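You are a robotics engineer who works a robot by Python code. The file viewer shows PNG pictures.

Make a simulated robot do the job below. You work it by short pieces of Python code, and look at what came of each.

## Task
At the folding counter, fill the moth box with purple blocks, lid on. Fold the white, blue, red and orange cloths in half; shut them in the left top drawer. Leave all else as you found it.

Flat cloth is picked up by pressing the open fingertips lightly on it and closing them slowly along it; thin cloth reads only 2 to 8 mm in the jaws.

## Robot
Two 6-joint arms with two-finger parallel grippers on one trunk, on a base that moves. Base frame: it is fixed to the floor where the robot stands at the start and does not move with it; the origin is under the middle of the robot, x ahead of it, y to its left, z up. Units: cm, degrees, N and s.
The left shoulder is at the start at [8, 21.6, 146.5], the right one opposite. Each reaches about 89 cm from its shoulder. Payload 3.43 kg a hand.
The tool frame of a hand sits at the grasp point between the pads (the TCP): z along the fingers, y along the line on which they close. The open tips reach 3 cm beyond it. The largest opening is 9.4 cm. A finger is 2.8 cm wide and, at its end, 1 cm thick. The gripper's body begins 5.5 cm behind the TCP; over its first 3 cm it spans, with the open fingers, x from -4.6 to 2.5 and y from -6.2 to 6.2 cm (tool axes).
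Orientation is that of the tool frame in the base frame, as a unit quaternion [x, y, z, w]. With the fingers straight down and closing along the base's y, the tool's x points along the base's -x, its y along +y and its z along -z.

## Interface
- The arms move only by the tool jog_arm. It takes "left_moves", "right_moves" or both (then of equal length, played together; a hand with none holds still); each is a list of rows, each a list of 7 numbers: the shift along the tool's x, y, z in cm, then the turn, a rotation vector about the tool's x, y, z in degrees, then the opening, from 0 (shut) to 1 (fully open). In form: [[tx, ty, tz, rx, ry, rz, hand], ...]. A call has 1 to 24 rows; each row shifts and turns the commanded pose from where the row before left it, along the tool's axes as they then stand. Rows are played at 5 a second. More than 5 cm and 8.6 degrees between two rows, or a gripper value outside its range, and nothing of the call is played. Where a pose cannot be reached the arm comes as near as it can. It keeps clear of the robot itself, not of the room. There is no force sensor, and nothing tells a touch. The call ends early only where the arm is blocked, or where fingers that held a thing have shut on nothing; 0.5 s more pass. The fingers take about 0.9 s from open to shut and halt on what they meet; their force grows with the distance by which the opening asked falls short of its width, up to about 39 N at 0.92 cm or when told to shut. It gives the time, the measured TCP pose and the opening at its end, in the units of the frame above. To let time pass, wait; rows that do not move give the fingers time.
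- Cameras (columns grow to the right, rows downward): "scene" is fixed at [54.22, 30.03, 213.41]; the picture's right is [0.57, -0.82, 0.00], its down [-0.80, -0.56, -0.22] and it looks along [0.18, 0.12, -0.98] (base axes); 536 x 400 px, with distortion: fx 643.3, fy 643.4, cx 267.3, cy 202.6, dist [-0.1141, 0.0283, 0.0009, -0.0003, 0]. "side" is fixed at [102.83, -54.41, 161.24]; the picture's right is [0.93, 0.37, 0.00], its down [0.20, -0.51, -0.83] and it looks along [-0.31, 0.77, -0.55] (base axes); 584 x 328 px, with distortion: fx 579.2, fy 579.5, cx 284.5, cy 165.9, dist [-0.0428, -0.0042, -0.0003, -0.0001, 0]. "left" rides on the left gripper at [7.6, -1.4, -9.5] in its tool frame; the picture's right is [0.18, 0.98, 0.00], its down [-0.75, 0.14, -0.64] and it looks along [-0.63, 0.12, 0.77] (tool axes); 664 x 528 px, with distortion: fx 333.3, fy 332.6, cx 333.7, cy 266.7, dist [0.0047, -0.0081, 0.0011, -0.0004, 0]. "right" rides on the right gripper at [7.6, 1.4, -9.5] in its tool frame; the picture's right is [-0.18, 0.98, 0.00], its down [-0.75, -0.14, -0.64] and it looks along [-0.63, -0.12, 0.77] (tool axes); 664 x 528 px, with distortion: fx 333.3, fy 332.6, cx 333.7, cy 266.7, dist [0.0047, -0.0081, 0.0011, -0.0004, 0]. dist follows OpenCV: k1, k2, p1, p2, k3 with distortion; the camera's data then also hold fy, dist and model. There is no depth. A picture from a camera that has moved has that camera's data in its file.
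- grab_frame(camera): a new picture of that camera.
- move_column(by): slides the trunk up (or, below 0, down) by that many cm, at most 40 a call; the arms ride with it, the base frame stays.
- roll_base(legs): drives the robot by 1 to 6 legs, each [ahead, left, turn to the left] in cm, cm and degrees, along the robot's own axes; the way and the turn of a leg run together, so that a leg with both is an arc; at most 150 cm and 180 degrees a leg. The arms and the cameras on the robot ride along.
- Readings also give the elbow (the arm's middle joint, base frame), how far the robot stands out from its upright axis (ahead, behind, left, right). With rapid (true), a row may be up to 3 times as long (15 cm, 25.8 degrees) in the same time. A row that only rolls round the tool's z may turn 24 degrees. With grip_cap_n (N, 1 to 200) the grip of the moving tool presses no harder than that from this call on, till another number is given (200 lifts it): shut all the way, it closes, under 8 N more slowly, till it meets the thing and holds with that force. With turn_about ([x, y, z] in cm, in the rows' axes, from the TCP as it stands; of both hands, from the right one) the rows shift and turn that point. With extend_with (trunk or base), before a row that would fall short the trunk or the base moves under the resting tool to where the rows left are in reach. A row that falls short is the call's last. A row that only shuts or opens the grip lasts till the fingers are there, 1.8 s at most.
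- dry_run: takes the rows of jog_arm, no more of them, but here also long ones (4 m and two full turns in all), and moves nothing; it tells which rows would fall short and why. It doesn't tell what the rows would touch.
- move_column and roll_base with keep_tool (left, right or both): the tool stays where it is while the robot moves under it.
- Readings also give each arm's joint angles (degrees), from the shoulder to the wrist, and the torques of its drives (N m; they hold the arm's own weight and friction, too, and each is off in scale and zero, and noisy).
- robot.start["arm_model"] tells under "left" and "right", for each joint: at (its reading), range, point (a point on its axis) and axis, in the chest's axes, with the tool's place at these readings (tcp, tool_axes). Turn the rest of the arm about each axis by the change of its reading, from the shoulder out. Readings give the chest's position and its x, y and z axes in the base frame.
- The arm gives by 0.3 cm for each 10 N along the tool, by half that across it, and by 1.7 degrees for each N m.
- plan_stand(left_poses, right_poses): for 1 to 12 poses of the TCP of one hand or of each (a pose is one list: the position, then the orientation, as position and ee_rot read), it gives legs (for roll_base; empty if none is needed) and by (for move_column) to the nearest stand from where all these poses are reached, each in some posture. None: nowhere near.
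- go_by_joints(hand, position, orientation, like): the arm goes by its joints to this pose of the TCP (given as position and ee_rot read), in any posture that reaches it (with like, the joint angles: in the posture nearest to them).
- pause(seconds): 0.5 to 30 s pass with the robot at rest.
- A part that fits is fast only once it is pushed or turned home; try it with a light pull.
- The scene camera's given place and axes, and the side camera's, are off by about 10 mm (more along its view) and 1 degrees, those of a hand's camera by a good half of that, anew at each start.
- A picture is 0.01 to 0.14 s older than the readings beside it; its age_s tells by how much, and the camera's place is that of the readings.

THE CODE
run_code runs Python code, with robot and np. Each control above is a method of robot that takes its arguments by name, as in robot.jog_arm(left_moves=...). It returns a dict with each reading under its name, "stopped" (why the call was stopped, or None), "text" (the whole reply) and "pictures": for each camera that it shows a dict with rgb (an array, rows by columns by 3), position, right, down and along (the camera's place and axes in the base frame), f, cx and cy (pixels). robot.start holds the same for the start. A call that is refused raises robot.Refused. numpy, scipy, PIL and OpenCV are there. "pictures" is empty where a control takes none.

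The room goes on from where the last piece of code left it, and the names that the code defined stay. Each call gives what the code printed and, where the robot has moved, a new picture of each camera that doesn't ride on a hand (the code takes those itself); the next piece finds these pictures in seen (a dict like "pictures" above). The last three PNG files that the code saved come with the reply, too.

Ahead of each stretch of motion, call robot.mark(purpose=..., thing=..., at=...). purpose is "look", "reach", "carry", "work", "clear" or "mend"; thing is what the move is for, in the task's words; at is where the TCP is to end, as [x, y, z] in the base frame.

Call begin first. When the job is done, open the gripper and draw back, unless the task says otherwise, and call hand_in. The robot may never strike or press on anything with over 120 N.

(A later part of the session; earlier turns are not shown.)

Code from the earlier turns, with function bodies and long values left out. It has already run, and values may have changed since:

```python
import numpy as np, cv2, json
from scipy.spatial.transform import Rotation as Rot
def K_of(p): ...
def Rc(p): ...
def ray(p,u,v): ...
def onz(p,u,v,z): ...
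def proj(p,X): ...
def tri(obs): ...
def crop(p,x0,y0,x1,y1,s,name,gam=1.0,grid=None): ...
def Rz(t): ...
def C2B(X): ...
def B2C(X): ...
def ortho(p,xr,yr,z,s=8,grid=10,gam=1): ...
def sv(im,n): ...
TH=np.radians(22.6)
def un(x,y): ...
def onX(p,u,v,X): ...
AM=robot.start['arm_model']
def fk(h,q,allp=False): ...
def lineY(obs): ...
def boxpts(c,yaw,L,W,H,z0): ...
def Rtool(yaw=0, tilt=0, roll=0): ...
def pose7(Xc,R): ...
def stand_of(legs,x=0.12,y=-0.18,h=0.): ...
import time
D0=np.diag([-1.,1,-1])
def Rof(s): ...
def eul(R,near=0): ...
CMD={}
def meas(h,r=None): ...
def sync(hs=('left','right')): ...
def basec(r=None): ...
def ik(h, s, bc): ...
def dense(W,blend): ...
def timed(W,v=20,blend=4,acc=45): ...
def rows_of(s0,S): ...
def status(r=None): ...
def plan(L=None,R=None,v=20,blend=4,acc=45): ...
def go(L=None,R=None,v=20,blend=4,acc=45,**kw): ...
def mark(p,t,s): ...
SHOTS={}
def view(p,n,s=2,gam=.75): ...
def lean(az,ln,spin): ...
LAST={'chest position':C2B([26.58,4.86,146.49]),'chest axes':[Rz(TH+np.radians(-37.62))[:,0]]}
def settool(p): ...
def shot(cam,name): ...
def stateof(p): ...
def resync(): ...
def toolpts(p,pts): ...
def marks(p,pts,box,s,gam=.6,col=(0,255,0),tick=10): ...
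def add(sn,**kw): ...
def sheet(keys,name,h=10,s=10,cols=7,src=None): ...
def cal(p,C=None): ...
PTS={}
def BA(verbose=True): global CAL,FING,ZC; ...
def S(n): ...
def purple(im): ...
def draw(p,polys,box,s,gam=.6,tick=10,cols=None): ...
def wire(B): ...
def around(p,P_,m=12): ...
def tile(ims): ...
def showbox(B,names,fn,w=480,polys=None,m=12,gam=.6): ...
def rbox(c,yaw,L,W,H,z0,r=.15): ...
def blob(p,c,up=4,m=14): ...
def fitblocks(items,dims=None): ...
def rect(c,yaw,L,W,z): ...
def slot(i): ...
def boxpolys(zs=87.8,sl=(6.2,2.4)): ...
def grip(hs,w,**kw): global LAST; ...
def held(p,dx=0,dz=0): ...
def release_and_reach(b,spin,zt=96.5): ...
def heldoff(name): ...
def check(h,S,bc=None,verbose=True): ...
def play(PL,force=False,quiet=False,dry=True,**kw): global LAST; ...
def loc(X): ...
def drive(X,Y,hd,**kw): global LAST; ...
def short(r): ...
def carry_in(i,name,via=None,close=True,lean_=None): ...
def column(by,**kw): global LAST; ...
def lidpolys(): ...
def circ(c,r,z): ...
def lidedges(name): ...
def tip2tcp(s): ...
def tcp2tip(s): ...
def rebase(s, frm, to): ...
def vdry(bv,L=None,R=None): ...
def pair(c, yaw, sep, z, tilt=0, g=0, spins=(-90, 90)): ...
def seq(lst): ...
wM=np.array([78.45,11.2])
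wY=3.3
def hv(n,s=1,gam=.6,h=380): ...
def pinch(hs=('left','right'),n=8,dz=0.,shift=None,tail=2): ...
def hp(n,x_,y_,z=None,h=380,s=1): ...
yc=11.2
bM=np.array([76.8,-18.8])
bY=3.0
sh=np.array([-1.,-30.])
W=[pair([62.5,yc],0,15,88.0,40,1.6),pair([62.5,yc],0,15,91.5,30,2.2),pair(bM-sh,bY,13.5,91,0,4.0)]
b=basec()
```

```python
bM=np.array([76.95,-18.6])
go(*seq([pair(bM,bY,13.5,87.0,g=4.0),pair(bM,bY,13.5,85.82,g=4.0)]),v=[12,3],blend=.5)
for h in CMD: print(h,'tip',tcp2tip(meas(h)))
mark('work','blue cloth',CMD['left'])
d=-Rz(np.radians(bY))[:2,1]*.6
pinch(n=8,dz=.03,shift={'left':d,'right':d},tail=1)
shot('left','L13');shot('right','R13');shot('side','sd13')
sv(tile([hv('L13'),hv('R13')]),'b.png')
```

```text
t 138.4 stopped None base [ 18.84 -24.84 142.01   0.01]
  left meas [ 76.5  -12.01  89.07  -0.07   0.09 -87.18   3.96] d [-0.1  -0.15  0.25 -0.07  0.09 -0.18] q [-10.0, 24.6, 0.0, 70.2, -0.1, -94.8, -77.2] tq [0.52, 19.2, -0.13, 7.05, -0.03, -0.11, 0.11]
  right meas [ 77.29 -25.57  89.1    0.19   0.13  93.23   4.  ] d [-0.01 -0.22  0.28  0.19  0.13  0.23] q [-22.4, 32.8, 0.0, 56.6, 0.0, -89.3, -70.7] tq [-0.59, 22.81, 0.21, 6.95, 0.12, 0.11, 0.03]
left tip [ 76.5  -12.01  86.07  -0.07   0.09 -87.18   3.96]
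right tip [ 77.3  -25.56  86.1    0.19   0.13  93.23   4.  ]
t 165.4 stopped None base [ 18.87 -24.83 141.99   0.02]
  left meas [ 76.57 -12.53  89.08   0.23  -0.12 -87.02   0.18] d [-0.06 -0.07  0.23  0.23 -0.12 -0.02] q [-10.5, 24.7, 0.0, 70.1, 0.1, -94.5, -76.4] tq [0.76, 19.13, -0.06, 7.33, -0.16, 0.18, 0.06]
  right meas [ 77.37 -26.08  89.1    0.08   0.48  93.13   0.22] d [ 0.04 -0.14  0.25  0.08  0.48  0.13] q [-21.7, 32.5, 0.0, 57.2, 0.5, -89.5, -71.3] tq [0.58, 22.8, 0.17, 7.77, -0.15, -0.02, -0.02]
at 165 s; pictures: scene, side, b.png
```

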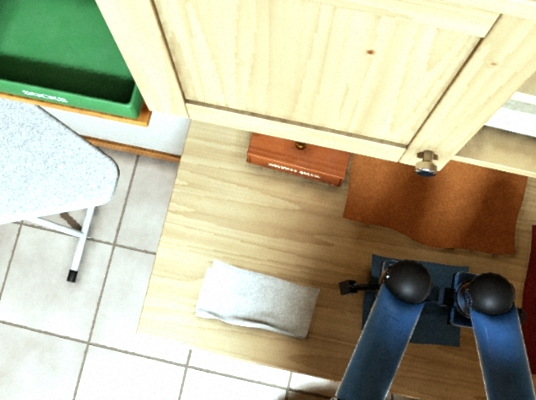

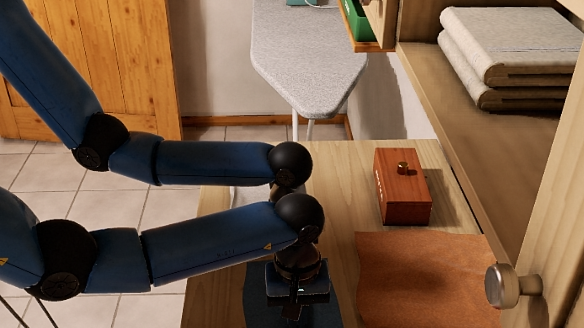

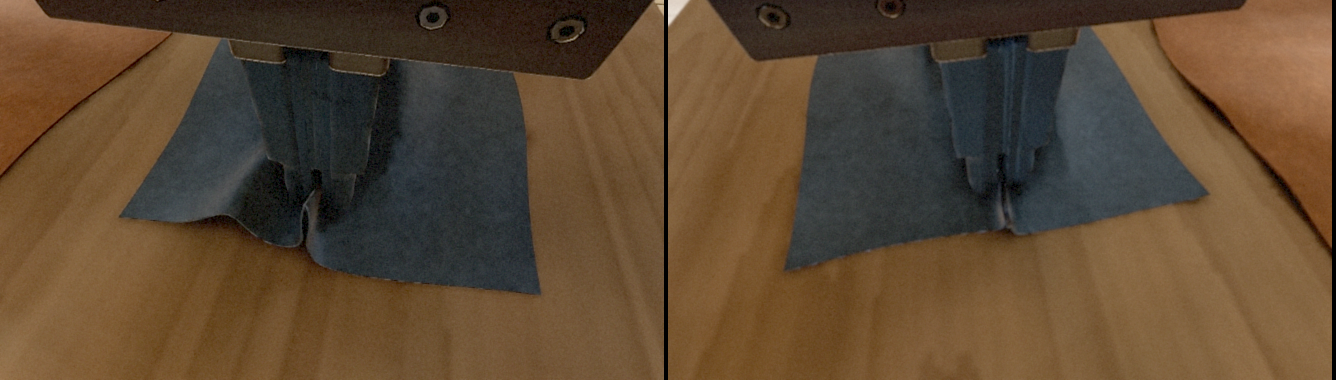

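```python
print(LAST['text'][:200]);print([k for k in LAST])
print('BL',hp('L13',121,215),'FL',hp('L13',541,294),'FR',hp('R13',785-668,269),'BR',hp('R13',1209-668,194))
c=(CMD['left'][:2]+CMD['right'][:2])/2;yc=-19.0
W=[pair(c,bY,13.5,90,0),pair(c,bY,13.5,95.3,9)]
mark('work','blue cloth',pair([65.7,yc],0,13.5,87.3,40)[0])
t0=time.time();go(*seq(W),v=10,blend=2);print(time.time()-t0)
shot('left','L14');shot('right','R14')
W=[pair([74.3,yc],2.5,13.5,93.2,18),pair([69.3,yc],1,13.5,88.7,34),pair([65.7,yc],0,13.5,87.3,40)]
go(*seq(W),v=9,blend=3)
shot('left','L15');shot('right','R15');shot('side','sd15');shot('scene','sc15')
sv(np.vstack([tile([hv('L14'),hv('R14')]),tile([hv('L15'),hv('R15')])]),'b.png')
sv(ortho(S('sc15'),(55,82),(-35,28),ZC,22,grid=5,gam=.7),'c.png')
```

```text
clock: 165.4
left_position: [75.5, 17.86, 89.08]
left_ee_rot: [0.533, 0.846, 0.001, 0.002]
left_grip_width: 0.18
left_joint angles: [-10.5, 24.7, 0.0, 70.1, 0.1, -94.5, -76.4]
left_joint torques: [0.7
['stopped', 'text', 'clock', 'left_position', 'left_ee_rot', 'left_grip_width', 'left_joint angles', 'left_joint torques', 'left_elbow', 'right_position', 'right_ee_rot', 'right_grip_width', 'right_joint angles', 'right_joint torques', 'right_elbow', "left joints allow a turn about the tool's z of", "right joints allow a turn about the tool's z of", 'trunk travel left (down, up)', 'robot x, y, heading', 'stands out', 'chest position', 'chest axes', 'pictures']
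BL [83.82 -9.14 85.95] FL [68.65 -9.94 85.95] FR [ 69.47 -29.49  85.95] BR [ 85.75 -28.58  85.95]
t 167.1 stopped None base [ 19.01 -24.84 141.98   0.02]
  left meas [ 76.06 -12.62  98.33   8.96   0.43 -86.99   0.18] d [-0.1  -0.14  0.07 -0.03 -0.04  0.05] q [-11.7, 20.6, 0.0, 92.9, -2.3, -104.7, -76.0] tq [0.66, 19.8, -0.1, 9.09, -0.4, 0.36, 0.1]
  right meas [ 76.88 -26.18  98.26   8.99   0.59  93.     0.22] d [ 0.02 -0.21 -0.    0.    0.12  0.04] q [-23.2, 26.8, 0.0, 82.9, -3.1, -101.2, -70.7] tq [-0.02, 22.89, 0.12, 9.42, -0.13, 0.16, 0.01]
7.637471914291382
t 170.0 stopped None base [ 18.98 -24.83 141.98   0.01]
  left meas [ 63.72 -12.37  89.62  40.02   0.18 -90.28   0.18] d [-0.05 -0.12  0.02  0.02  0.18 -0.28] q [-21.3, -16.4, 0.0, 111.5, -16.1, -58.2, -65.0] tq [0.99, 5.87, -0.18, 9.55, -0.48, 0.83, -0.05]
  right meas [ 63.77 -25.96  89.59  40.09   0.17  89.99   0.22] d [-0.   -0.21 -0.01  0.09  0.17 -0.01] q [-40.8, -7.1, 0.0, 103.3, -27.2, -66.1, -44.8] tq [-0.2, 9.66, 0.52, 10.62, -0.5, 0.62, 0.04]
at 170 s; pictures: scene, side, b.png, c.png
```

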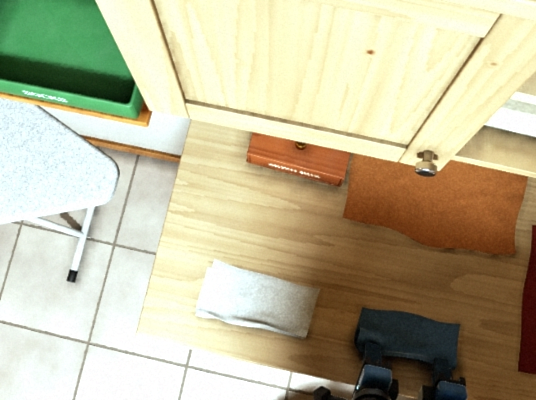

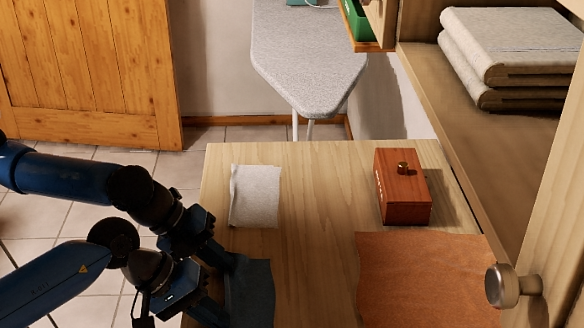

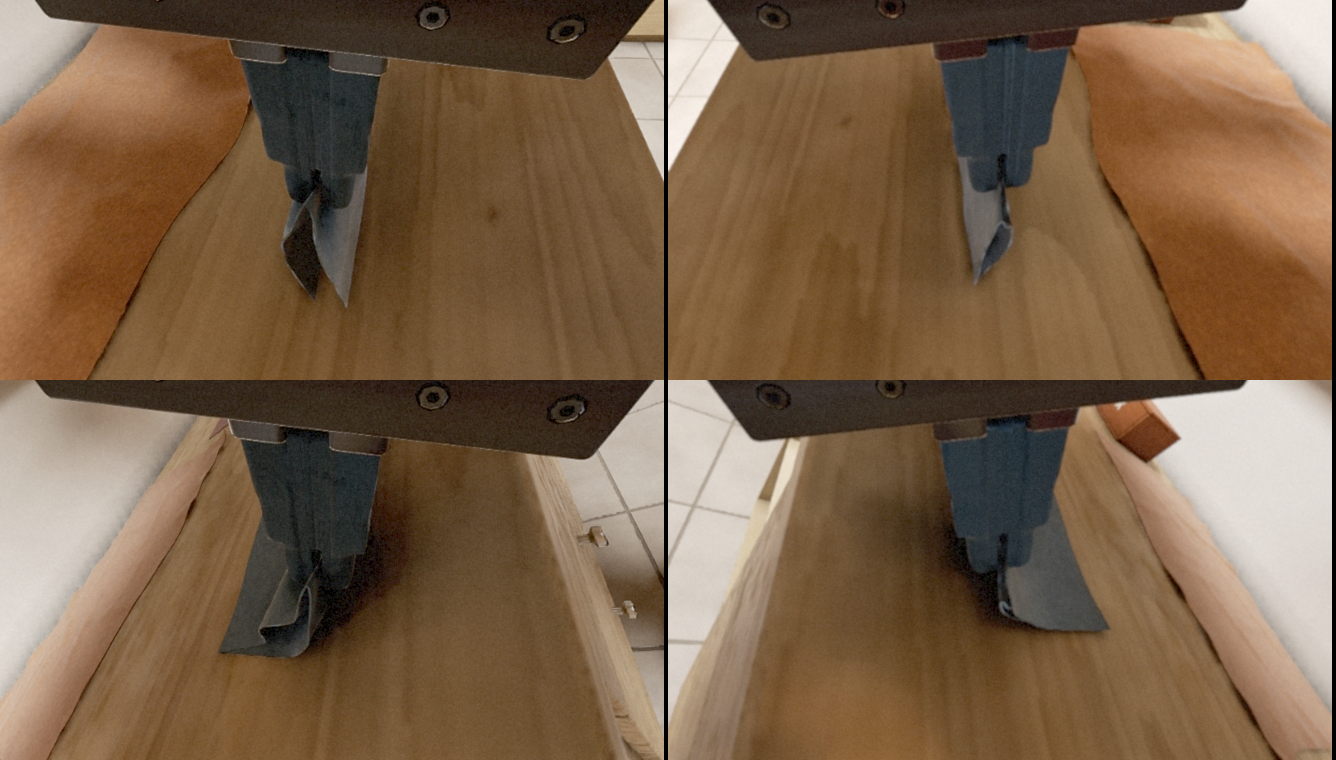

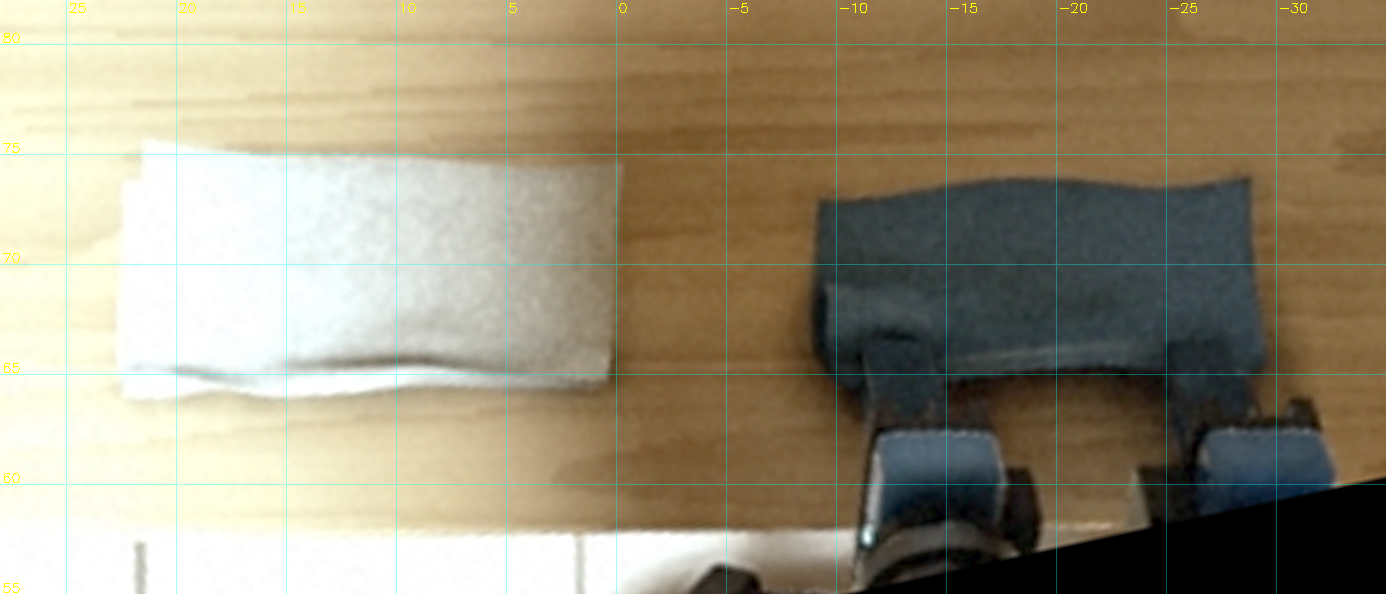

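```python
mark('clear','blue cloth',pair([64,yc],0,13.5,92,15)[0])
grip(('left','right'),1.6)
W=[pair([62.5,yc],0,13.5,88.0,40,1.6),pair([62.5,yc],0,14.5,91,30,2.5),pair([65,yc],0,16,92.5,15,4.0)]
go(*seq(W),v=[7,12,15],blend=[0,1.5,1.5,0])
shot('scene','sc16');shot('left','L16');shot('right','R16')
sv(ortho(S('sc16'),(55,82),(-35,28),ZC,22,grid=5,gam=.7),'c.png');sv(tile([hv('L16'),hv('R16')]),'b.png')
def pair(c,yaw,sep,z,tilt=0,g=0,spins=(-90,90),t1=0):
    out=[]
    for i,(sg,sp) in enumerate(zip((1,-1),spins)):
        p=np.array(c[:2],float)+Rz(np.radians(yaw))[:2,1]*sg*sep/2
        a=t1[i] if hasattr(t1,'__len__') else t1
        R=Rz(TH+np.radians(yaw))@Rot.from_euler('YXZ',[-tilt,a,sp],degrees=True).as_matrix()@D0
        out.append(tip2tcp(np.r_[p,z[i] if hasattr(z,'__len__') else z,eul(R,yaw+sp),g]))
    return out
rM=np.array([82.85,-61.1]);rY=-87.1;rS=21.7;SP=(90,90)
def redpath():
    return [pair(rM,rY,rS,91,0,4,SP),pair(rM,rY,rS,86,0,4,SP),pair(rM+[-1,0],rY,rS,95,0,0,SP),pair([79,-65],-62,rS,100,13,0,SP),pair([81,-72],-32,rS,104.5,24,0,SP),pair([85,-77],-5,rS,104.8,25,0,SP),
      pair([75,-77],0,rS,95,30,0,SP),pair([65.7,-77],0,rS,87.3,40,0,SP),pair([62.5,-77],0,rS,91,30,2,SP)]
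for bv in ([25.5,-48,142,-30],[25.5,-46,142,-30],[25.5,-50,142,-35]):
    print(bv);vdry(bv,*seq(redpath()))
```

```text
grip [1.58, 1.58] t 170.7 None
t 173.0 stopped None base [ 18.95 -24.85 141.98   0.02]
  left meas [ 64.16 -11.03  95.39  15.14  -0.14 -90.12   3.89] d [-0.07 -0.03 -0.01  0.14 -0.14 -0.12] q [-13.6, -2.3, 0.0, 116.3, -3.4, -99.3, -77.4] tq [0.43, 10.07, 0.09, 9.08, -0.23, 0.57, 0.1]
  right meas [ 64.28 -27.24  95.38  14.92   0.01  90.02   3.82] d [ 0.05 -0.24 -0.02 -0.08  0.01  0.02] q [-30.9, 4.7, 0.0, 108.3, -7.7, -100.1, -61.4] tq [0.08, 13.18, 0.62, 9.92, -0.15, 0.35, 0.02]
[25.5, -48, 142, -30]
left n 9 min [ -47.   -3.    0.   43.  -39. -108.   31.   46.  106.] max [  3.  40.   0. 109.   8. -84. 166.  66. 117.] BAD [(3, 'cabinet', [86.1, -55.2, 122.9])]
right n 9 min [ -40.   -3.    0.   68.  -13. -116. -125.   46.  106.] max [  1.  37.   0. 109.  22. -62.   7.  61. 115.] BAD [(3, 'j5 -116')]
    right hand would fall short: row 4 (row 4: joint 5 at its end (1 is at the shoulder); short by 1.3 cm and 3.0 degrees; another posture of the arm reaches the last pose; with extend_with the robot looks for a place from which the rows are in reach)
[25.5, -46, 142, -30]
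left n 9 min [ -48.   -0.    0.   37.  -39. -107.   33.   47.  106.] max [  1.  43.   0. 106.   7. -81. 167.  67. 118.] BAD [(3, 'cabinet', [86.1, -55.2, 122.9])]
right n 9 min [ -38.   -1.    0.   69.  -13. -115. -128.   46.  106.] max [  4.  38.   0. 107.  23. -63.   5.  60. 116.] BAD [(3, 'j5 -115')]
    every row is in reach
[25.5, -50, 142, -35]
left n 9 min [ -43.   -9.    0.   56.  -39. -111.   29.   43.  106.] max [ 11.  33.   0. 115.   9. -87. 167.  64. 114.] BAD [(3, 'cabinet', [86.1, -55.2, 122.9])]
right n 9 min [ -47.   -2.    0.   60.  -13. -114. -121.   46.  106.] max [ -8.  40.   0. 107.  19. -61.   9.  63. 116.] BAD [(3, 'j5 -114')]
    every row is in reach
at 173 s; pictures: scene, side, c.png, b.png
```

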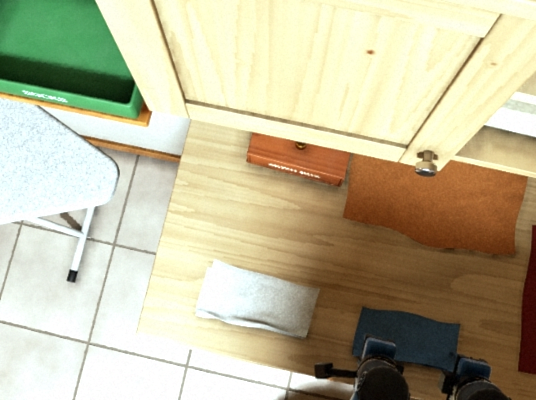

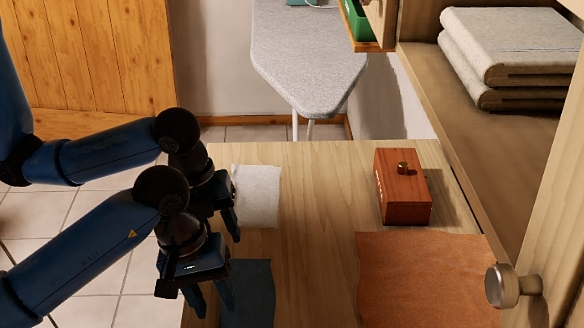

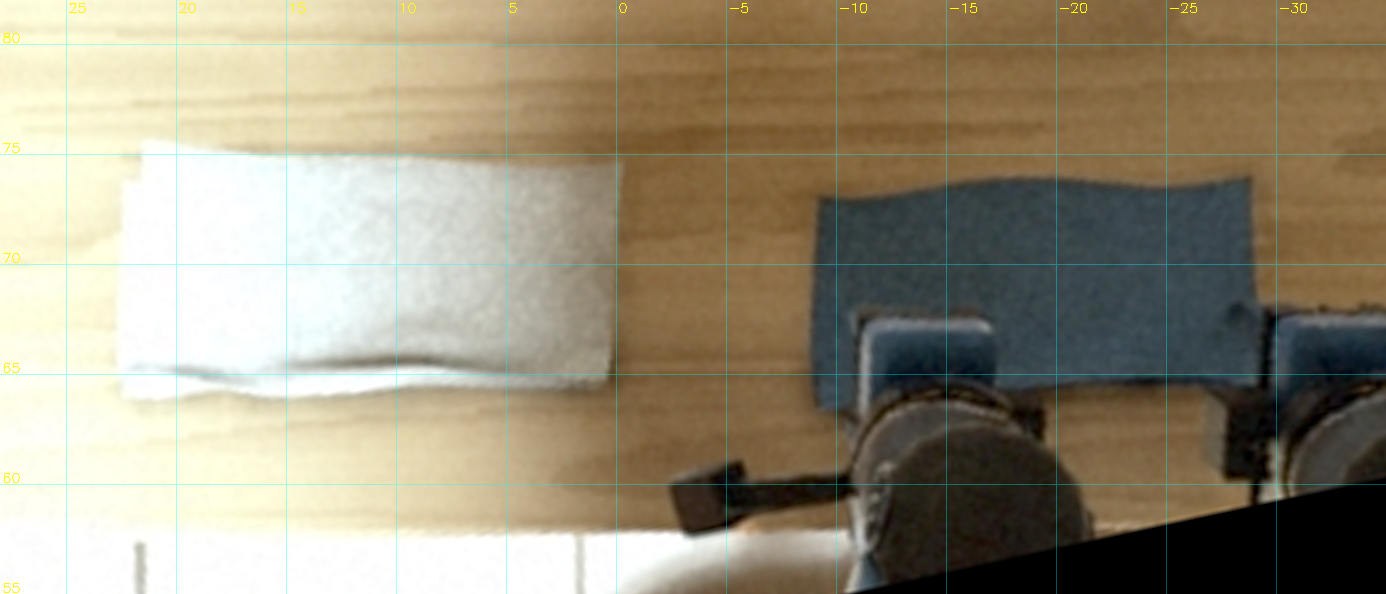

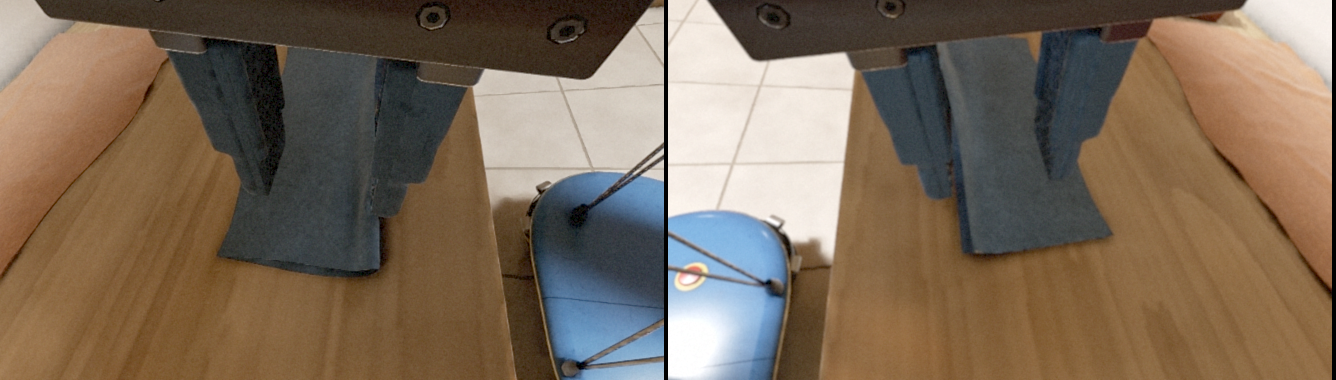

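```python
def hx(x_,y_,h=380): return (663-x_,h-1-y_)
rt,lt=S('right0'),S('left0')
k1=tri([(rt,*un(828,655)),(S('L15'),*hx(599,157))]);k2=tri([(rt,*un(779,768)),(lt,*un(1292,677)),(S('L15'),*hx(628,229))]);k3=tri([(rt,*un(752,832)),(lt,*un(1147,767))])
for k in (k1,k2,k3): print(B2C(k[0]),k[1])
print('base bits',[B2C(onz(S('L16'),*hx(*q),z))[:2]-basec()[:2] for q,z in (((543,184),8),((528,225),8),((531,240),22),((590,172),22))])
def check(h,S,bc=None,verbose=True):
    bc=basec() if bc is None else np.array(bc,float);Q=[];bad=[]
    for i,s in enumerate(S):
        k=ik(h,s,bc)
        if k is None: bad.append((i,'reach'));continue
        q,el,w,L=k;el_l=Rz(np.radians(bc[3])).T@(el-bc[:3]);Q.append(np.r_[q,L,el[2]])
        for j,(lo,hi) in enumerate(AM[h]['range']):
            if j!=2 and not lo+1<=q[j]<=hi-1: bad.append((i,'j%d %.0f'%(j,q[j])))
        for f in (0,.25,.5,1):
            p=w+(el-w)*f;rad=4.5 if f<1 else 6
            if np.hypot(max(0,89.8-p[0]),max(0,128.2-p[2]))<rad+1.5 or np.hypot(max(0,86-p[0]),max(0,132-p[2]))<rad+1.5: bad.append((i,'cabinet',p.round(1).tolist()));break
        if el[0]>49 and el[2]<95: bad.append((i,'elbow low'))
        if np.hypot(el_l[0],el_l[1])<18.8: bad.append((i,'elbow-body'))
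    if verbose and Q: Q=np.array(Q);print(h,'n',len(S),'min',Q.min(0).round(),'max',Q.max(0).round(),'BAD' if bad else 'ok',bad[:6])
    return bad
def redpath():
    return [pair(rM,rY,rS,91,0,4,SP),pair(rM,rY,rS,86,0,4,SP),pair(rM+[-1,0],rY,rS,95,0,0,SP),pair([79,-65],-62,rS,99.3,15,0,SP),pair([81,-72],-32,rS,104.5,26,0,SP),pair([85,-77],-5,rS,104.8,26,0,SP),
      pair([75,-77],0,rS,95,30,0,SP),pair([65.7,-77],0,rS,87.3,40,0,SP),pair([62.5,-77],0,rS,91,30,2,SP)]
vdry([24.8,-48,142,-30],*seq(redpath()))
```

```text
[ 58.66 -34.56  59.59] [6.25, 6.25]
[ 56.41 -28.57  52.47] [4.37, 1.06, 5.21]
[ 57.29 -34.78  23.25] [0.11, 0.11]
base bits [array([ 14.35, -34.15]), array([ 20.19, -21.76]), array([ 23.3 , -12.19]), array([  7.86, -29.74])]
left n 9 min [ -46.   -3.    0.   40.  -39. -105.   31.   46.  106.] max [  4.  42.   0. 109.   9. -82. 165.  66. 118.] ok []
right n 9 min [ -40.   -2.    0.   66.  -15. -113. -124.   46.  106.] max [  0.  38.   0. 108.  21. -62.   7.  61. 116.] ok []
    every row is in reach
at 173 s; pictures: scene, side
```

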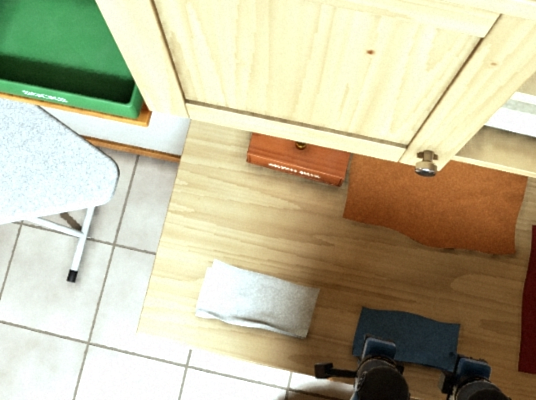

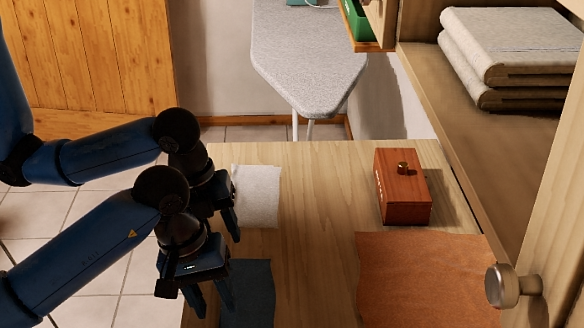

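```python
k2=tri([(rt,*un(779,768)),(lt,*un(1292,677)),(S('L15'),*hx(599,157))]);k3=tri([(rt,*un(752,832)),(lt,*un(1147,767)),(S('L15'),*hx(628,229))])
for k in (k2,k3): print(B2C(k[0]),k[1])
Wr=redpath()
mark('reach','red cloth',Wr[1][0])
drive(24.8,-48,-30)
Lh,Rh=pair(rM,rY,rS,92,0,4.2,SP)
l0,r0=CMD['left'],CMD['right']
lm=l0+(Lh-l0)*.55;lm[0]=l0[0]+(Lh[0]-l0[0])*.75;rm=r0+(Rh-r0)*.45;rm[1]=r0[1]+(Rh[1]-r0[1])*.2
PL=plan(L=[lm,Lh],R=[rm,Rh],v=23,blend=10);check('left',PL['left']);check('right',PL['right'])
play(PL)
shot('left','L17');shot('right','R17');shot('scene','sc17')
sv(tile([hv('L17'),hv('R17')]),'b.png')
sv(tile([ortho(S(n),(60,110),(-90,-30),ZC,12,grid=5,gam=.7) for n in ('L17','R17')]),'c.png')
```

```text
[ 57.27 -34.63  47.94] [0.1, 0.25, 0.24]
[ 57.41 -34.81  23.07] [0.02, 0.22, 0.21]
t 175.4 stopped None base [ 24.75 -48.15 141.98 -29.79]
  left meas [  70.8   -58.63   95.43   13.34   -7.2  -119.04    3.89] d [0. 0. 0. 0. 0. 0.] q [-13.9, -2.2, 0.0, 116.3, -3.8, -99.4, -77.3] tq [0.53, 10.86, -0.2, 8.68, -0.28, 0.34, 0.09]
  right meas [ 62.89 -72.7   95.36  13.01  -7.3   61.04   3.82] d [0. 0. 0. 0. 0. 0.] q [-30.9, 4.7, 0.0, 108.4, -7.8, -100.1, -61.3] tq [0.45, 13.82, 0.42, 9.66, 0.0, 0.3, -0.01]
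[49.0, 36.0, 37.0, 35.0] []
settle [array([ 0.03, -0.14,  0.02]), array([-0.01,  0.04,  0.01])]
left n 18 min [ -14.   -1.    0.   55.   -4. -101.  -76.   43.  106.] max [  2.  40.   0. 116.   0. -95.  31.  64. 117.] ok []
right n 18 min [ -40.    5.    0.   76.   -8. -104.  -61.   46.  106.] max [ -31.   28.    0.  108.   -0. -100.    7.   58.  112.] ok []
t 180.0 stopped None base [ 24.83 -47.98 141.98 -29.77]
  left meas [ 93.68 -60.31  94.93  -0.11   0.02   2.81   4.18] d [-0.01  0.24 -0.07 -0.11  0.02 -0.09] q [1.9, 39.7, 0.0, 55.2, 0.1, -94.9, 30.6] tq [0.36, 26.4, -0.25, 9.23, -0.08, -0.06, 0.1]
  right meas [ 72.05 -61.68  94.97  -0.25  -0.07   2.94   4.14] d [ 0.04 -0.03 -0.03 -0.25 -0.07  0.04] q [-39.8, 27.7, 0.0, 75.9, -0.1, -103.8, 7.1] tq [0.38, 23.24, -0.05, 9.64, 0.06, 0.05, -0.07]
at 180 s; pictures: scene, side, b.png, c.png
```

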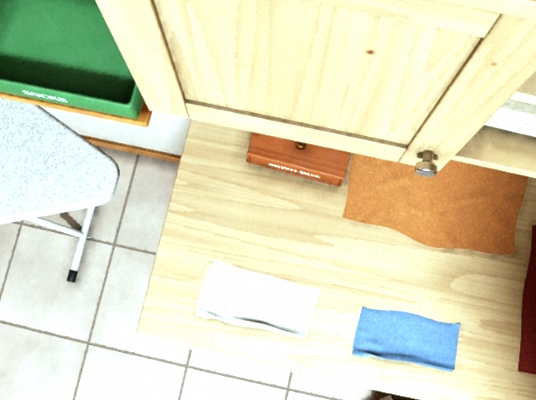

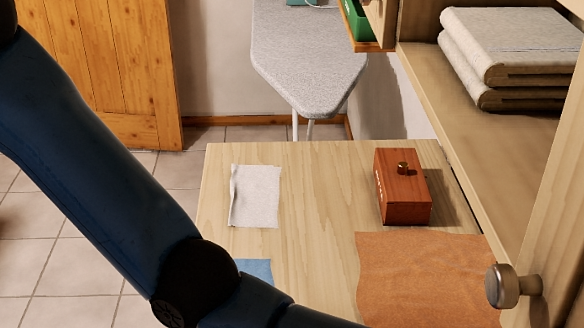

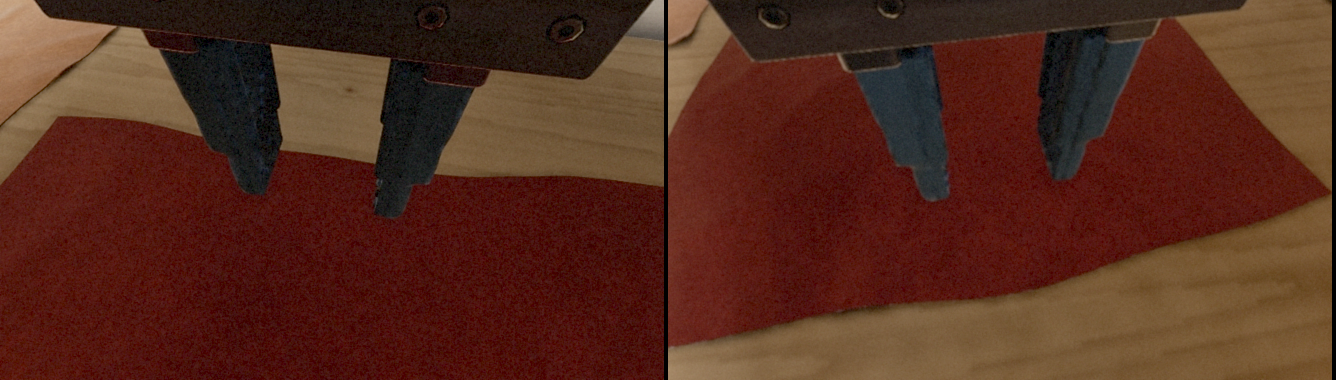

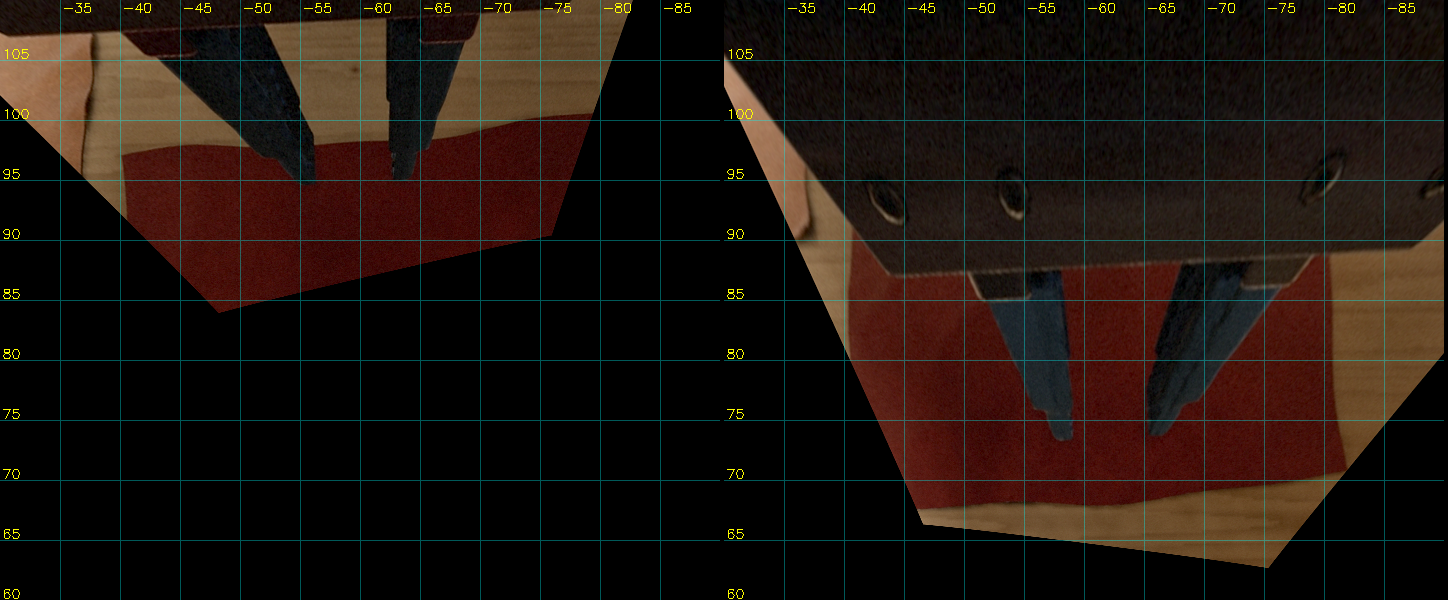

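```python
rM=np.array([83.0,-61.08]);rY=-87.5;rS=22.
go(*seq([pair(rM,rY,rS,87.1,0,4.2,SP),pair(rM,rY,rS,85.88,0,4.2,SP)]),v=[12,3],blend=.5)
for h in CMD: print(h,'tip',tcp2tip(meas(h)))
mark('work','red cloth',CMD['left'])
pinch(n=3,tail=0)
shot('left','L18');shot('right','R18')
sv(tile([hv('L18',gam=.5),hv('R18',gam=.5)]),'b.png')
```

```text
t 181.7 stopped None base [ 24.68 -47.96 142.   -29.77]
  left meas [ 93.95 -60.36  89.08   0.09  -0.13   2.81   4.18] d [-0.04  0.24  0.2   0.09 -0.13  0.31] q [2.0, 43.0, 0.0, 38.2, 0.0, -81.2, 30.5] tq [0.3, 24.64, -0.04, 6.81, 0.03, 0.14, 0.1]
  right meas [ 71.98 -61.56  89.11  -0.02  -0.11   2.47   4.14] d [-0.03  0.    0.23 -0.02 -0.11 -0.03] q [-39.9, 27.3, 0.0, 65.9, -0.1, -93.2, 7.6] tq [-0.22, 21.07, 0.51, 7.1, 0.12, 0.32, 0.0]
left tip [ 93.95 -60.37  86.08   0.09  -0.13   2.81   4.18]
right tip [ 71.98 -61.56  86.11  -0.02  -0.11   2.47   4.14]
t 184.6 stopped None base [ 24.68 -47.95 141.99 -29.77]
  left meas [ 93.98 -60.37  89.08  -0.15  -0.21   2.36   0.22] d [-0.01  0.23  0.2  -0.15 -0.21 -0.14] q [2.1, 43.3, 0.0, 37.7, 0.3, -81.1, 29.9] tq [0.56, 24.93, -0.08, 7.67, 0.07, 0.34, 0.07]
  right meas [ 72.02 -61.5   89.13   0.09  -0.13   2.36   0.22] d [ 0.01  0.06  0.25  0.09 -0.13 -0.14] q [-40.0, 27.3, 0.0, 65.9, -0.1, -93.2, 7.8] tq [-0.06, 20.3, 0.37, 7.03, 0.06, 0.15, 0.04]
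at 185 s; pictures: scene, side, b.png
```

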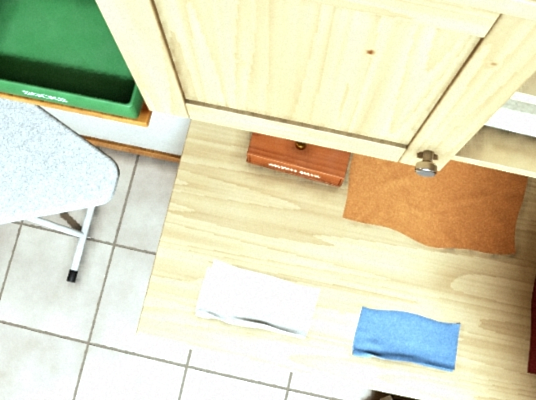

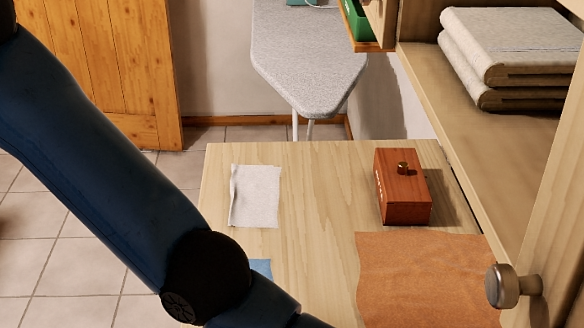

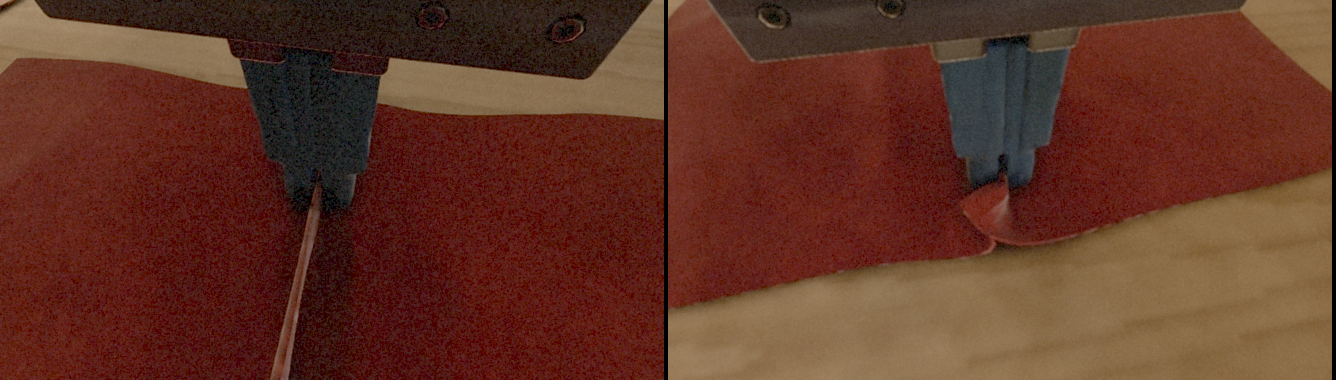

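```python
def planpair(keys,sep,spins,t1=0,v=14,blend=4,acc=30):
    # keys: [cx,cy,z,yaw,tilt,grip] of the fingertips' middle; the first is where the hands are
    W=[np.r_[k[:3],k[3],k[4],0,k[5]] for k in keys]
    D,idx,_=dense(W,blend);D=np.vstack([D[:-1:4],D[-1:]]);idx=np.r_[idx[:-1:4],idx[-1]]
    P_=np.array([np.concatenate(pair(d[:2],d[3],sep,d[2],d[4],d[6],spins,t1)) for d in D])
    def ln(d):
        d=d.reshape(-1,7);return max(np.linalg.norm(d[:,:3],axis=1).max(),np.linalg.norm(d[:,3:6],axis=1).max()*0.55,np.abs(d[:,6]).max()*0.3,1e-6)
    ds=np.array([ln(P_[i+1]-P_[i]) for i in range(len(P_)-1)])
    vv=np.array([(v[i] if hasattr(v,'__len__') else v) for i in idx],float);vv[0]=vv[-1]=0
    for i in range(1,len(vv)): vv[i]=min(vv[i],np.sqrt(vv[i-1]**2+2*acc*ds[i-1]))
    for i in range(len(vv)-2,-1,-1): vv[i]=min(vv[i],np.sqrt(vv[i+1]**2+2*acc*ds[i]))
    t=np.r_[0,np.cumsum(2*ds/np.maximum(vv[1:]+vv[:-1],1e-3))]
    N=max(1,int(np.ceil(t[-1]/.2)));ts=np.linspace(0,t[-1],N+1)[1:]
    Sx=np.stack([np.interp(ts,t,P_[:,k]) for k in range(14)],1);return {'left':Sx[:,:7],'right':Sx[:,7:]}
K=[[*rM,85.88,rY,0,0],[82,-61.1,95,rY,0,0],[79,-65,99.6,-62,15,0],[81,-72,104.5,-32,26,0],[84.5,-77,105,-2,26,0]]
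PL=planpair(K,rS,SP,v=[12,19,19,19],blend=5);check('left',PL['left']);check('right',PL['right'])
mark('work','red cloth',PL['left'][-1])
play(PL)
shot('left','L19');shot('right','R19')
sv(tile([hv('L19',gam=.5),hv('R19',gam=.5)]),'b.png')
```

```text
left n 20 min [ -15.   20.    0.   39.  -18. -106.   30.   46.  109.] max [  4.  43.   0. 108.   9. -82. 125.  67. 118.] ok []
right n 20 min [ -40.   21.    0.   67.  -16. -114. -104.   49.  110.] max [-12.  38.   0. 102.   7. -90.   8.  61. 116.] BAD [(6, 'j5 -114'), (7, 'j5 -114')]
right n 20 min [ -40.   21.    0.   67.  -16. -114. -104.   49.  110.] max [-12.  38.   0. 102.   7. -90.   8.  61. 116.] BAD [(6, 'j5 -114'), (7, 'j5 -114')]
Traceback (most recent call last):
  File "code59", line 19, in <module>
    play(PL)
    ~~~~^^^^
  File "code26", line 23, in play
    if check(h,S_,verbose=False) and not force: check(h,S_);raise RuntimeError('check failed')
                                                            ^^^^^^^^^^^^^^^^^^^^^^^^^^^^^^^^^^
RuntimeError: check failed
at 185 s; pictures: none, as the robot has not moved
```

```python
K=[[*rM,85.88,rY,0,0],[82.5,-61.1,93.5,rY+3,3,0],[80,-65.5,99.4,-60,18,0],[81.5,-72,104.5,-32,27,0],[84.5,-77,105,-2,27,0]]
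PL=planpair(K,rS,SP,v=[12,19,19,19],blend=5);check('left',PL['left']);check('right',PL['right'])
play(PL)
shot('left','L19');shot('right','R19')
sv(tile([hv('L19',gam=.5),hv('R19',gam=.5)]),'b.png')
```

```text
left n 20 min [ -16.   20.    0.   39.  -19. -105.   31.   46.  109.] max [  5.  43.   0. 108.  10. -82. 125.  67. 118.] ok []
right n 20 min [ -40.   22.    0.   66.  -18. -111. -104.   49.  110.] max [-12.  38.   0. 101.   7. -90.   7.  61. 116.] ok []
t 189.1 stopped None base [ 24.81 -47.99 141.98 -29.77]
  left meas [ 83.48 -65.71 107.7   27.12  -1.12  88.2    0.22] d [-0.04  0.25  0.03  0.14 -0.21 -0.02] q [-15.6, 22.6, 0.0, 104.0, -18.8, -105.2, 124.9] tq [1.22, 19.86, 0.07, 8.49, -0.63, 0.46, 0.11]
  right meas [ 82.76 -87.91 107.75  26.67  -0.85  88.2    0.22] d [ 0.01  0.04  0.08 -0.31  0.06 -0.02] q [-11.9, 37.5, 0.0, 78.5, 7.1, -90.2, -104.2] tq [0.78, 27.2, 0.22, 10.25, -0.11, 0.5, 0.01]
at 189 s; pictures: scene, side, b.png
```

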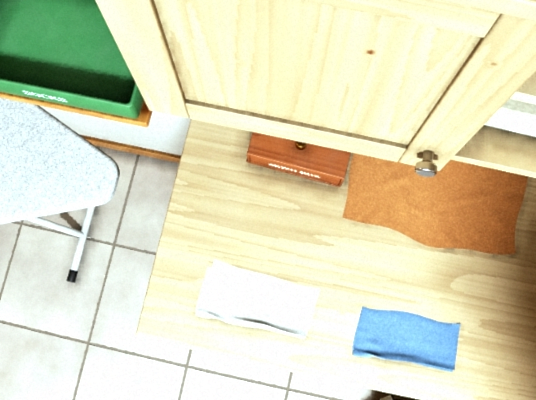

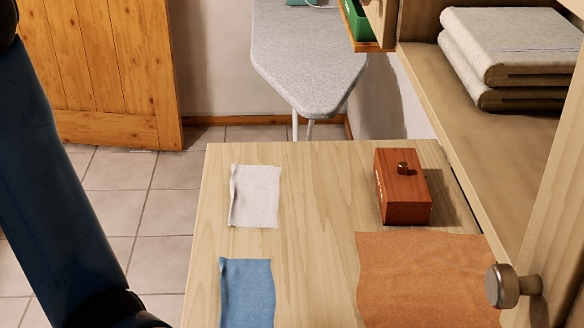

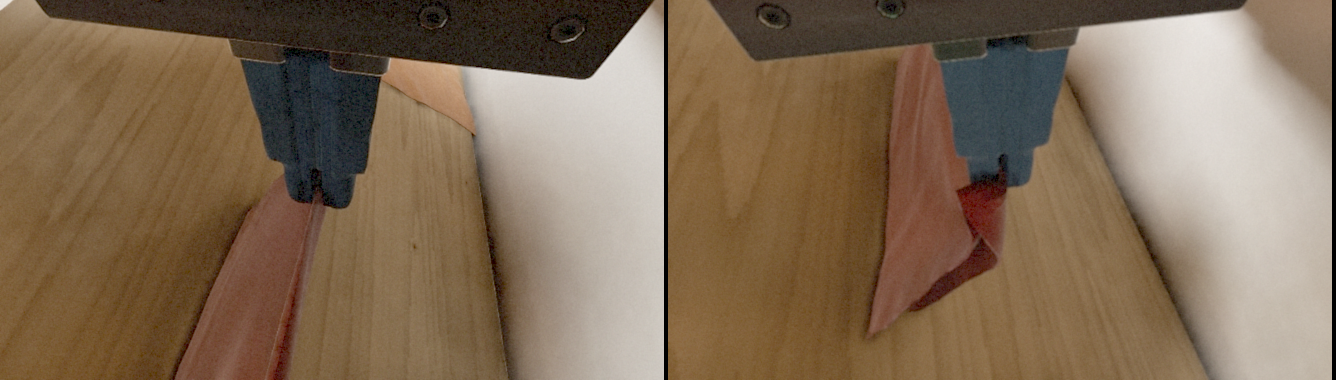

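```python
K=[K[-1],[80,-77,102,0,28,0],[69,-77,90,0,36,0],[65.4,-77,87.3,0,40,0]]
PL=planpair(K,rS,SP,v=11,blend=3);check('left',PL['left']);check('right',PL['right'])
mark('work','red cloth',PL['left'][-1])
play(PL)
shot('left','L20');shot('right','R20')
sv(tile([hv('L20',gam=.5),hv('R20',gam=.5)]),'b.png')
```

```text
left n 15 min [ -47.   -3.    0.   99.  -39. -105.  126.   46.  106.] max [-16.  22.   0. 108. -19. -86. 166.  50. 110.] ok []
right n 15 min [ -12.   -3.    0.   79.    7.  -90. -125.   50.  106.] max [   1.   37.    0.   99.   22.  -62. -105.   57.  115.] ok []
t 192.9 stopped None base [ 24.8  -47.99 141.99 -29.77]
  left meas [ 63.36 -65.81  89.56  39.99  -0.    90.16   0.22] d [-0.11  0.19 -0.04 -0.01 -0.    0.16] q [-46.9, -3.4, 0.0, 99.5, -38.9, -86.2, 166.0] tq [0.93, 9.22, -0.06, 9.1, -1.0, 0.02, 0.03]
  right meas [ 63.46 -87.97  89.63  39.9   -0.16  90.18   0.22] d [-0.02  0.03  0.03 -0.1  -0.16  0.18] q [0.7, -2.7, 0.0, 98.9, 21.4, -62.1, -124.9] tq [0.57, 12.98, 0.23, 10.27, 0.09, 0.62, 0.02]
at 193 s; pictures: scene, side, b.png
```

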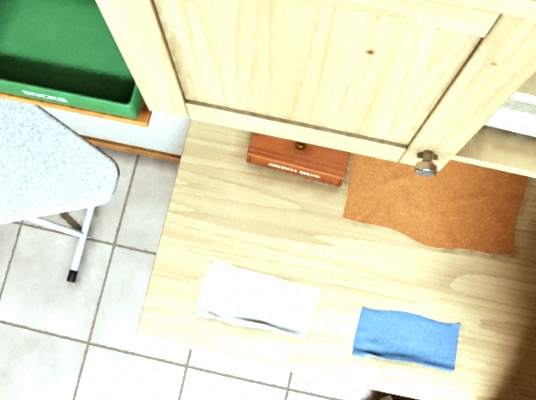

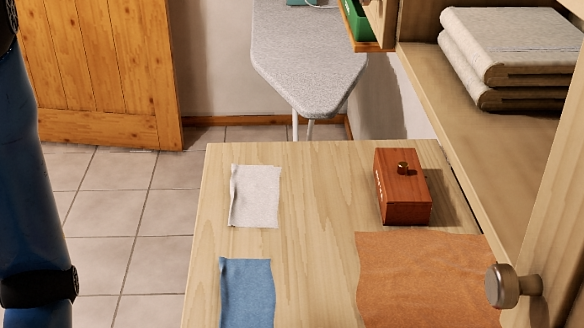

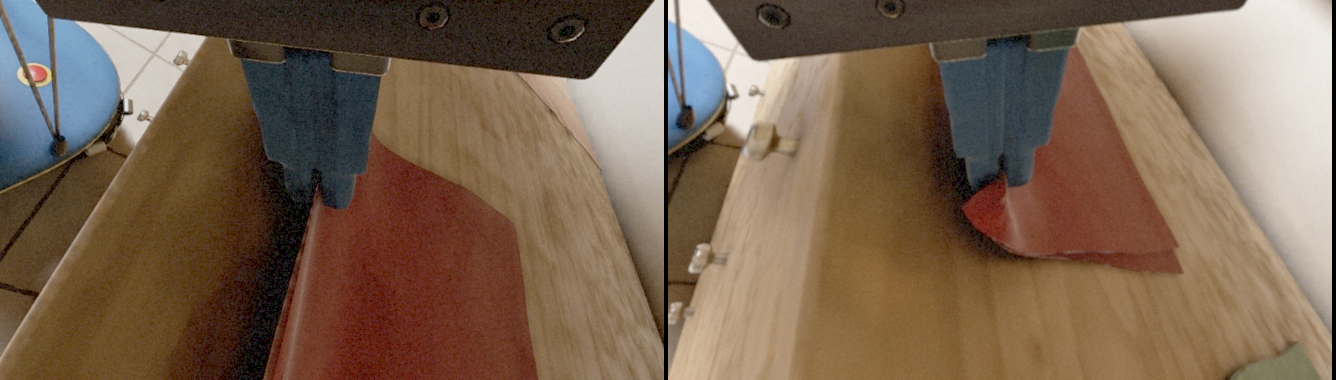

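```python
shot('scene','sc20');shot('side','sd20')
print('red corners',hp('R20',1179-668,247),hp('R20',1182-668,272),hp('L20',515,222),'green',hp('R20',1297-668,342),B2C(PTS['gFL']))
sv(tile([ortho(S(n),(84,120),(-43,3),ZC,14,grid=5,gam=.8) for n in ('sd20','L5')]),'a.png')
sv(tile([ortho(S(n),(84,120),(-43,3),ZC,14,grid=5,gam=.8) for n in ('sc20','R1')]),'b.png')
oM=np.array([101.2,-20.1]);oY=-92.;oS=19.
def opath(t1,yc=-46):
    return [pair(oM,oY,oS,91,0,4,SP,t1),pair(oM,oY,oS,86.6,0,4,SP,t1),pair(oM+[-2,0],oY,oS,95,0,0,SP,t1),pair([90,-27],-65,oS,100,8,0,SP,t1),pair([85,-38],-33,oS,103,20,0,SP,t1),pair([83,yc],-2,oS,103,27,0,SP,t1),
      pair([74,yc],0,oS,95,30,0,SP,t1),pair([65.5,yc],0,oS,88,36,0,SP,t1),pair([62.5,yc],0,oS,91,30,2,SP,t1)]
for bv,t1 in (([30,-8,131,-15],35),([30,-10,131,-15],30),([28,-10,131,-22],30),([28,-12,134,-22],30)):
    print(bv,t1);vdry(bv,*seq(opath(t1)))
```

```text
red corners [ 84.2  -89.97  85.95] [ 82.57 -91.77  85.95] [ 84.16 -60.2   85.95] green [100.07 -97.45  85.95] [ 69.13 -98.86  86.16]
[30, -8, 131, -15] 35
left n 9 min [ -66.   41.    0.   31.  -42. -123.   28.   57.  106.] max [-15.  57.   0.  79. -16. -57. 176.  68. 114.] BAD [(5, 'reach'), (6, 'j5 -115'), (7, 'j6 176'), (8, 'j5 -123')]
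right n 9 min [ -30.   15.    0.   80.  -10. -126. -140.   38.   97.] max [ 46.  42.   0. 125.  52. -76.  16.  57. 107.] BAD [(5, 'j5 -117'), (6, 'j5 -118'), (7, 'j5 -117'), (8, 'j5 -126')]
    left hand would fall short: row 4, 7, 8, 9 (row 4: the arm would meet the other arm; short by 9.5 cm and 23.0 degrees; no clear posture reaches the last pose from here; it does with the base -21.2 cm ahead and -21.2 to the left; with extend_with the robot looks for a place from which the rows are in reach)
right hand would fall short: row 3, 6, 7, 8, 9 (row 3: the arm would meet the other arm; short by 4.7 cm and 0.0 degrees; no clear posture reaches the last pose from here; it does with the base -20.0 cm ahead and 0.0 to the left; it does with the tool turned by [-5.0, -9.0, -11.0] degrees about the base axes; with extend_with the robot looks for a place from which the rows are in reach)
[30, -10, 131, -15] 30
left n 9 min [ -66.   40.    0.   35.  -42. -125.   25.   56.  105.] max [-12.  59.   0.  82. -13. -61. 167.  67. 115.] BAD [(5, 'j5 -117'), (6, 'j5 -119'), (7, 'j5 -117'), (8, 'j5 -125'), (8, 'elbow-body')]
right n 9 min [ -31.   10.    0.   85.   -9. -124. -137.   39.   96.] max [ 45.  39.   0. 123.  50. -81.  17.  55. 105.] BAD [(4, 'j5 -116'), (5, 'j5 -117'), (6, 'j5 -117'), (7, 'j5 -114'), (8, 'j5 -124')]
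    left hand would fall short: row 3, 4, 6, 7, 8, 9 (row 3: the arm would meet the other arm; short by 7.3 cm and 0.0 degrees; no clear posture reaches the last pose from here; it does with the base -21.2 cm ahead and -21.2 to the left; with extend_with the robot looks for a place from which the rows are in reach)
right hand would fall short: row 1, 2, 3, 5, 6, 7, 8, 9 (row 1: the arm would meet the other arm; short by 1.5 cm and 6.0 degrees; no clear posture reaches the last pose from here; it does with the base -10.0 cm ahead and 0.0 to the left; it does with the tool turned by [5.0, -12.0, -6.0] degrees about the base axes; with extend_with the robot looks for a place from which the rows are
[28, -10, 131, -22] 30
left n 9 min [ -59.   36.    0.   41.  -43. -127.   24.   55.  104.] max [ -4.  55.   0.  85. -12. -64. 165.  66. 113.] BAD [(5, 'j5 -119'), (6, 'j5 -121'), (7, 'j5 -120'), (8, 'j5 -127')]
right n 9 min [ -37.   14.    0.   72.   -8. -119. -135.   44.   97.] max [ 32.  44.   0. 114.  49. -76.  16.  59. 108.] BAD [(8, 'j5 -119')]
    left hand would fall short: row 4, 6, 7, 8, 9 (row 4: the arm would meet the other arm; short by 9.7 cm and 23.0 degrees; no clear posture reaches the last pose from here; it does with the base -14.1 cm ahead and -14.1 to the left; with extend_with the robot looks for a place from which the rows are in reach)
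right hand would fall short: row 1, 2, 3, 4, 9 (row 1: the arm would meet the other arm; short by 2.3 cm and 7.0 degrees; the last pose is in reach with the trunk moved by 5.0 cm; with extend_with the robot looks for a place from which the rows are in reach)
[28, -12, 134, -22] 30
left n 9 min [ -59.   32.    0.   39.  -43. -125.   23.   55.  105.] max [ -2.  50.   0.  86. -12. -59. 167.  67. 113.] BAD [(5, 'j5 -119'), (6, 'j5 -120'), (7, 'j5 -117'), (8, 'j5 -125')]
right n 9 min [ -39.   10.    0.   66.  -10. -115. -137.   44.   99.] max [ 30.  40.   0. 112.  47. -70.  19.  61. 109.] BAD [(8, 'j5 -115')]
    left hand would fall short: row 2, 3, 6, 7, 8, 9 (row 2: the arm would meet the other arm; short by 1.1 cm and 0.0 degrees; no clear posture reaches the last pose from here; it does with the base -14.1 cm ahead and -14.1 to the left; with extend_with the robot looks for a place from which the rows are in reach)
right hand would fall short: row 1, 2, 3 (row 1: the arm would meet the other arm; short by 2.5 cm and 7.0 degrees; another posture of the arm reaches the last pose; with extend_with the robot looks for a place from which the rows are in reach)
at 193 s; pictures: scene, side, a.png, b.png
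```

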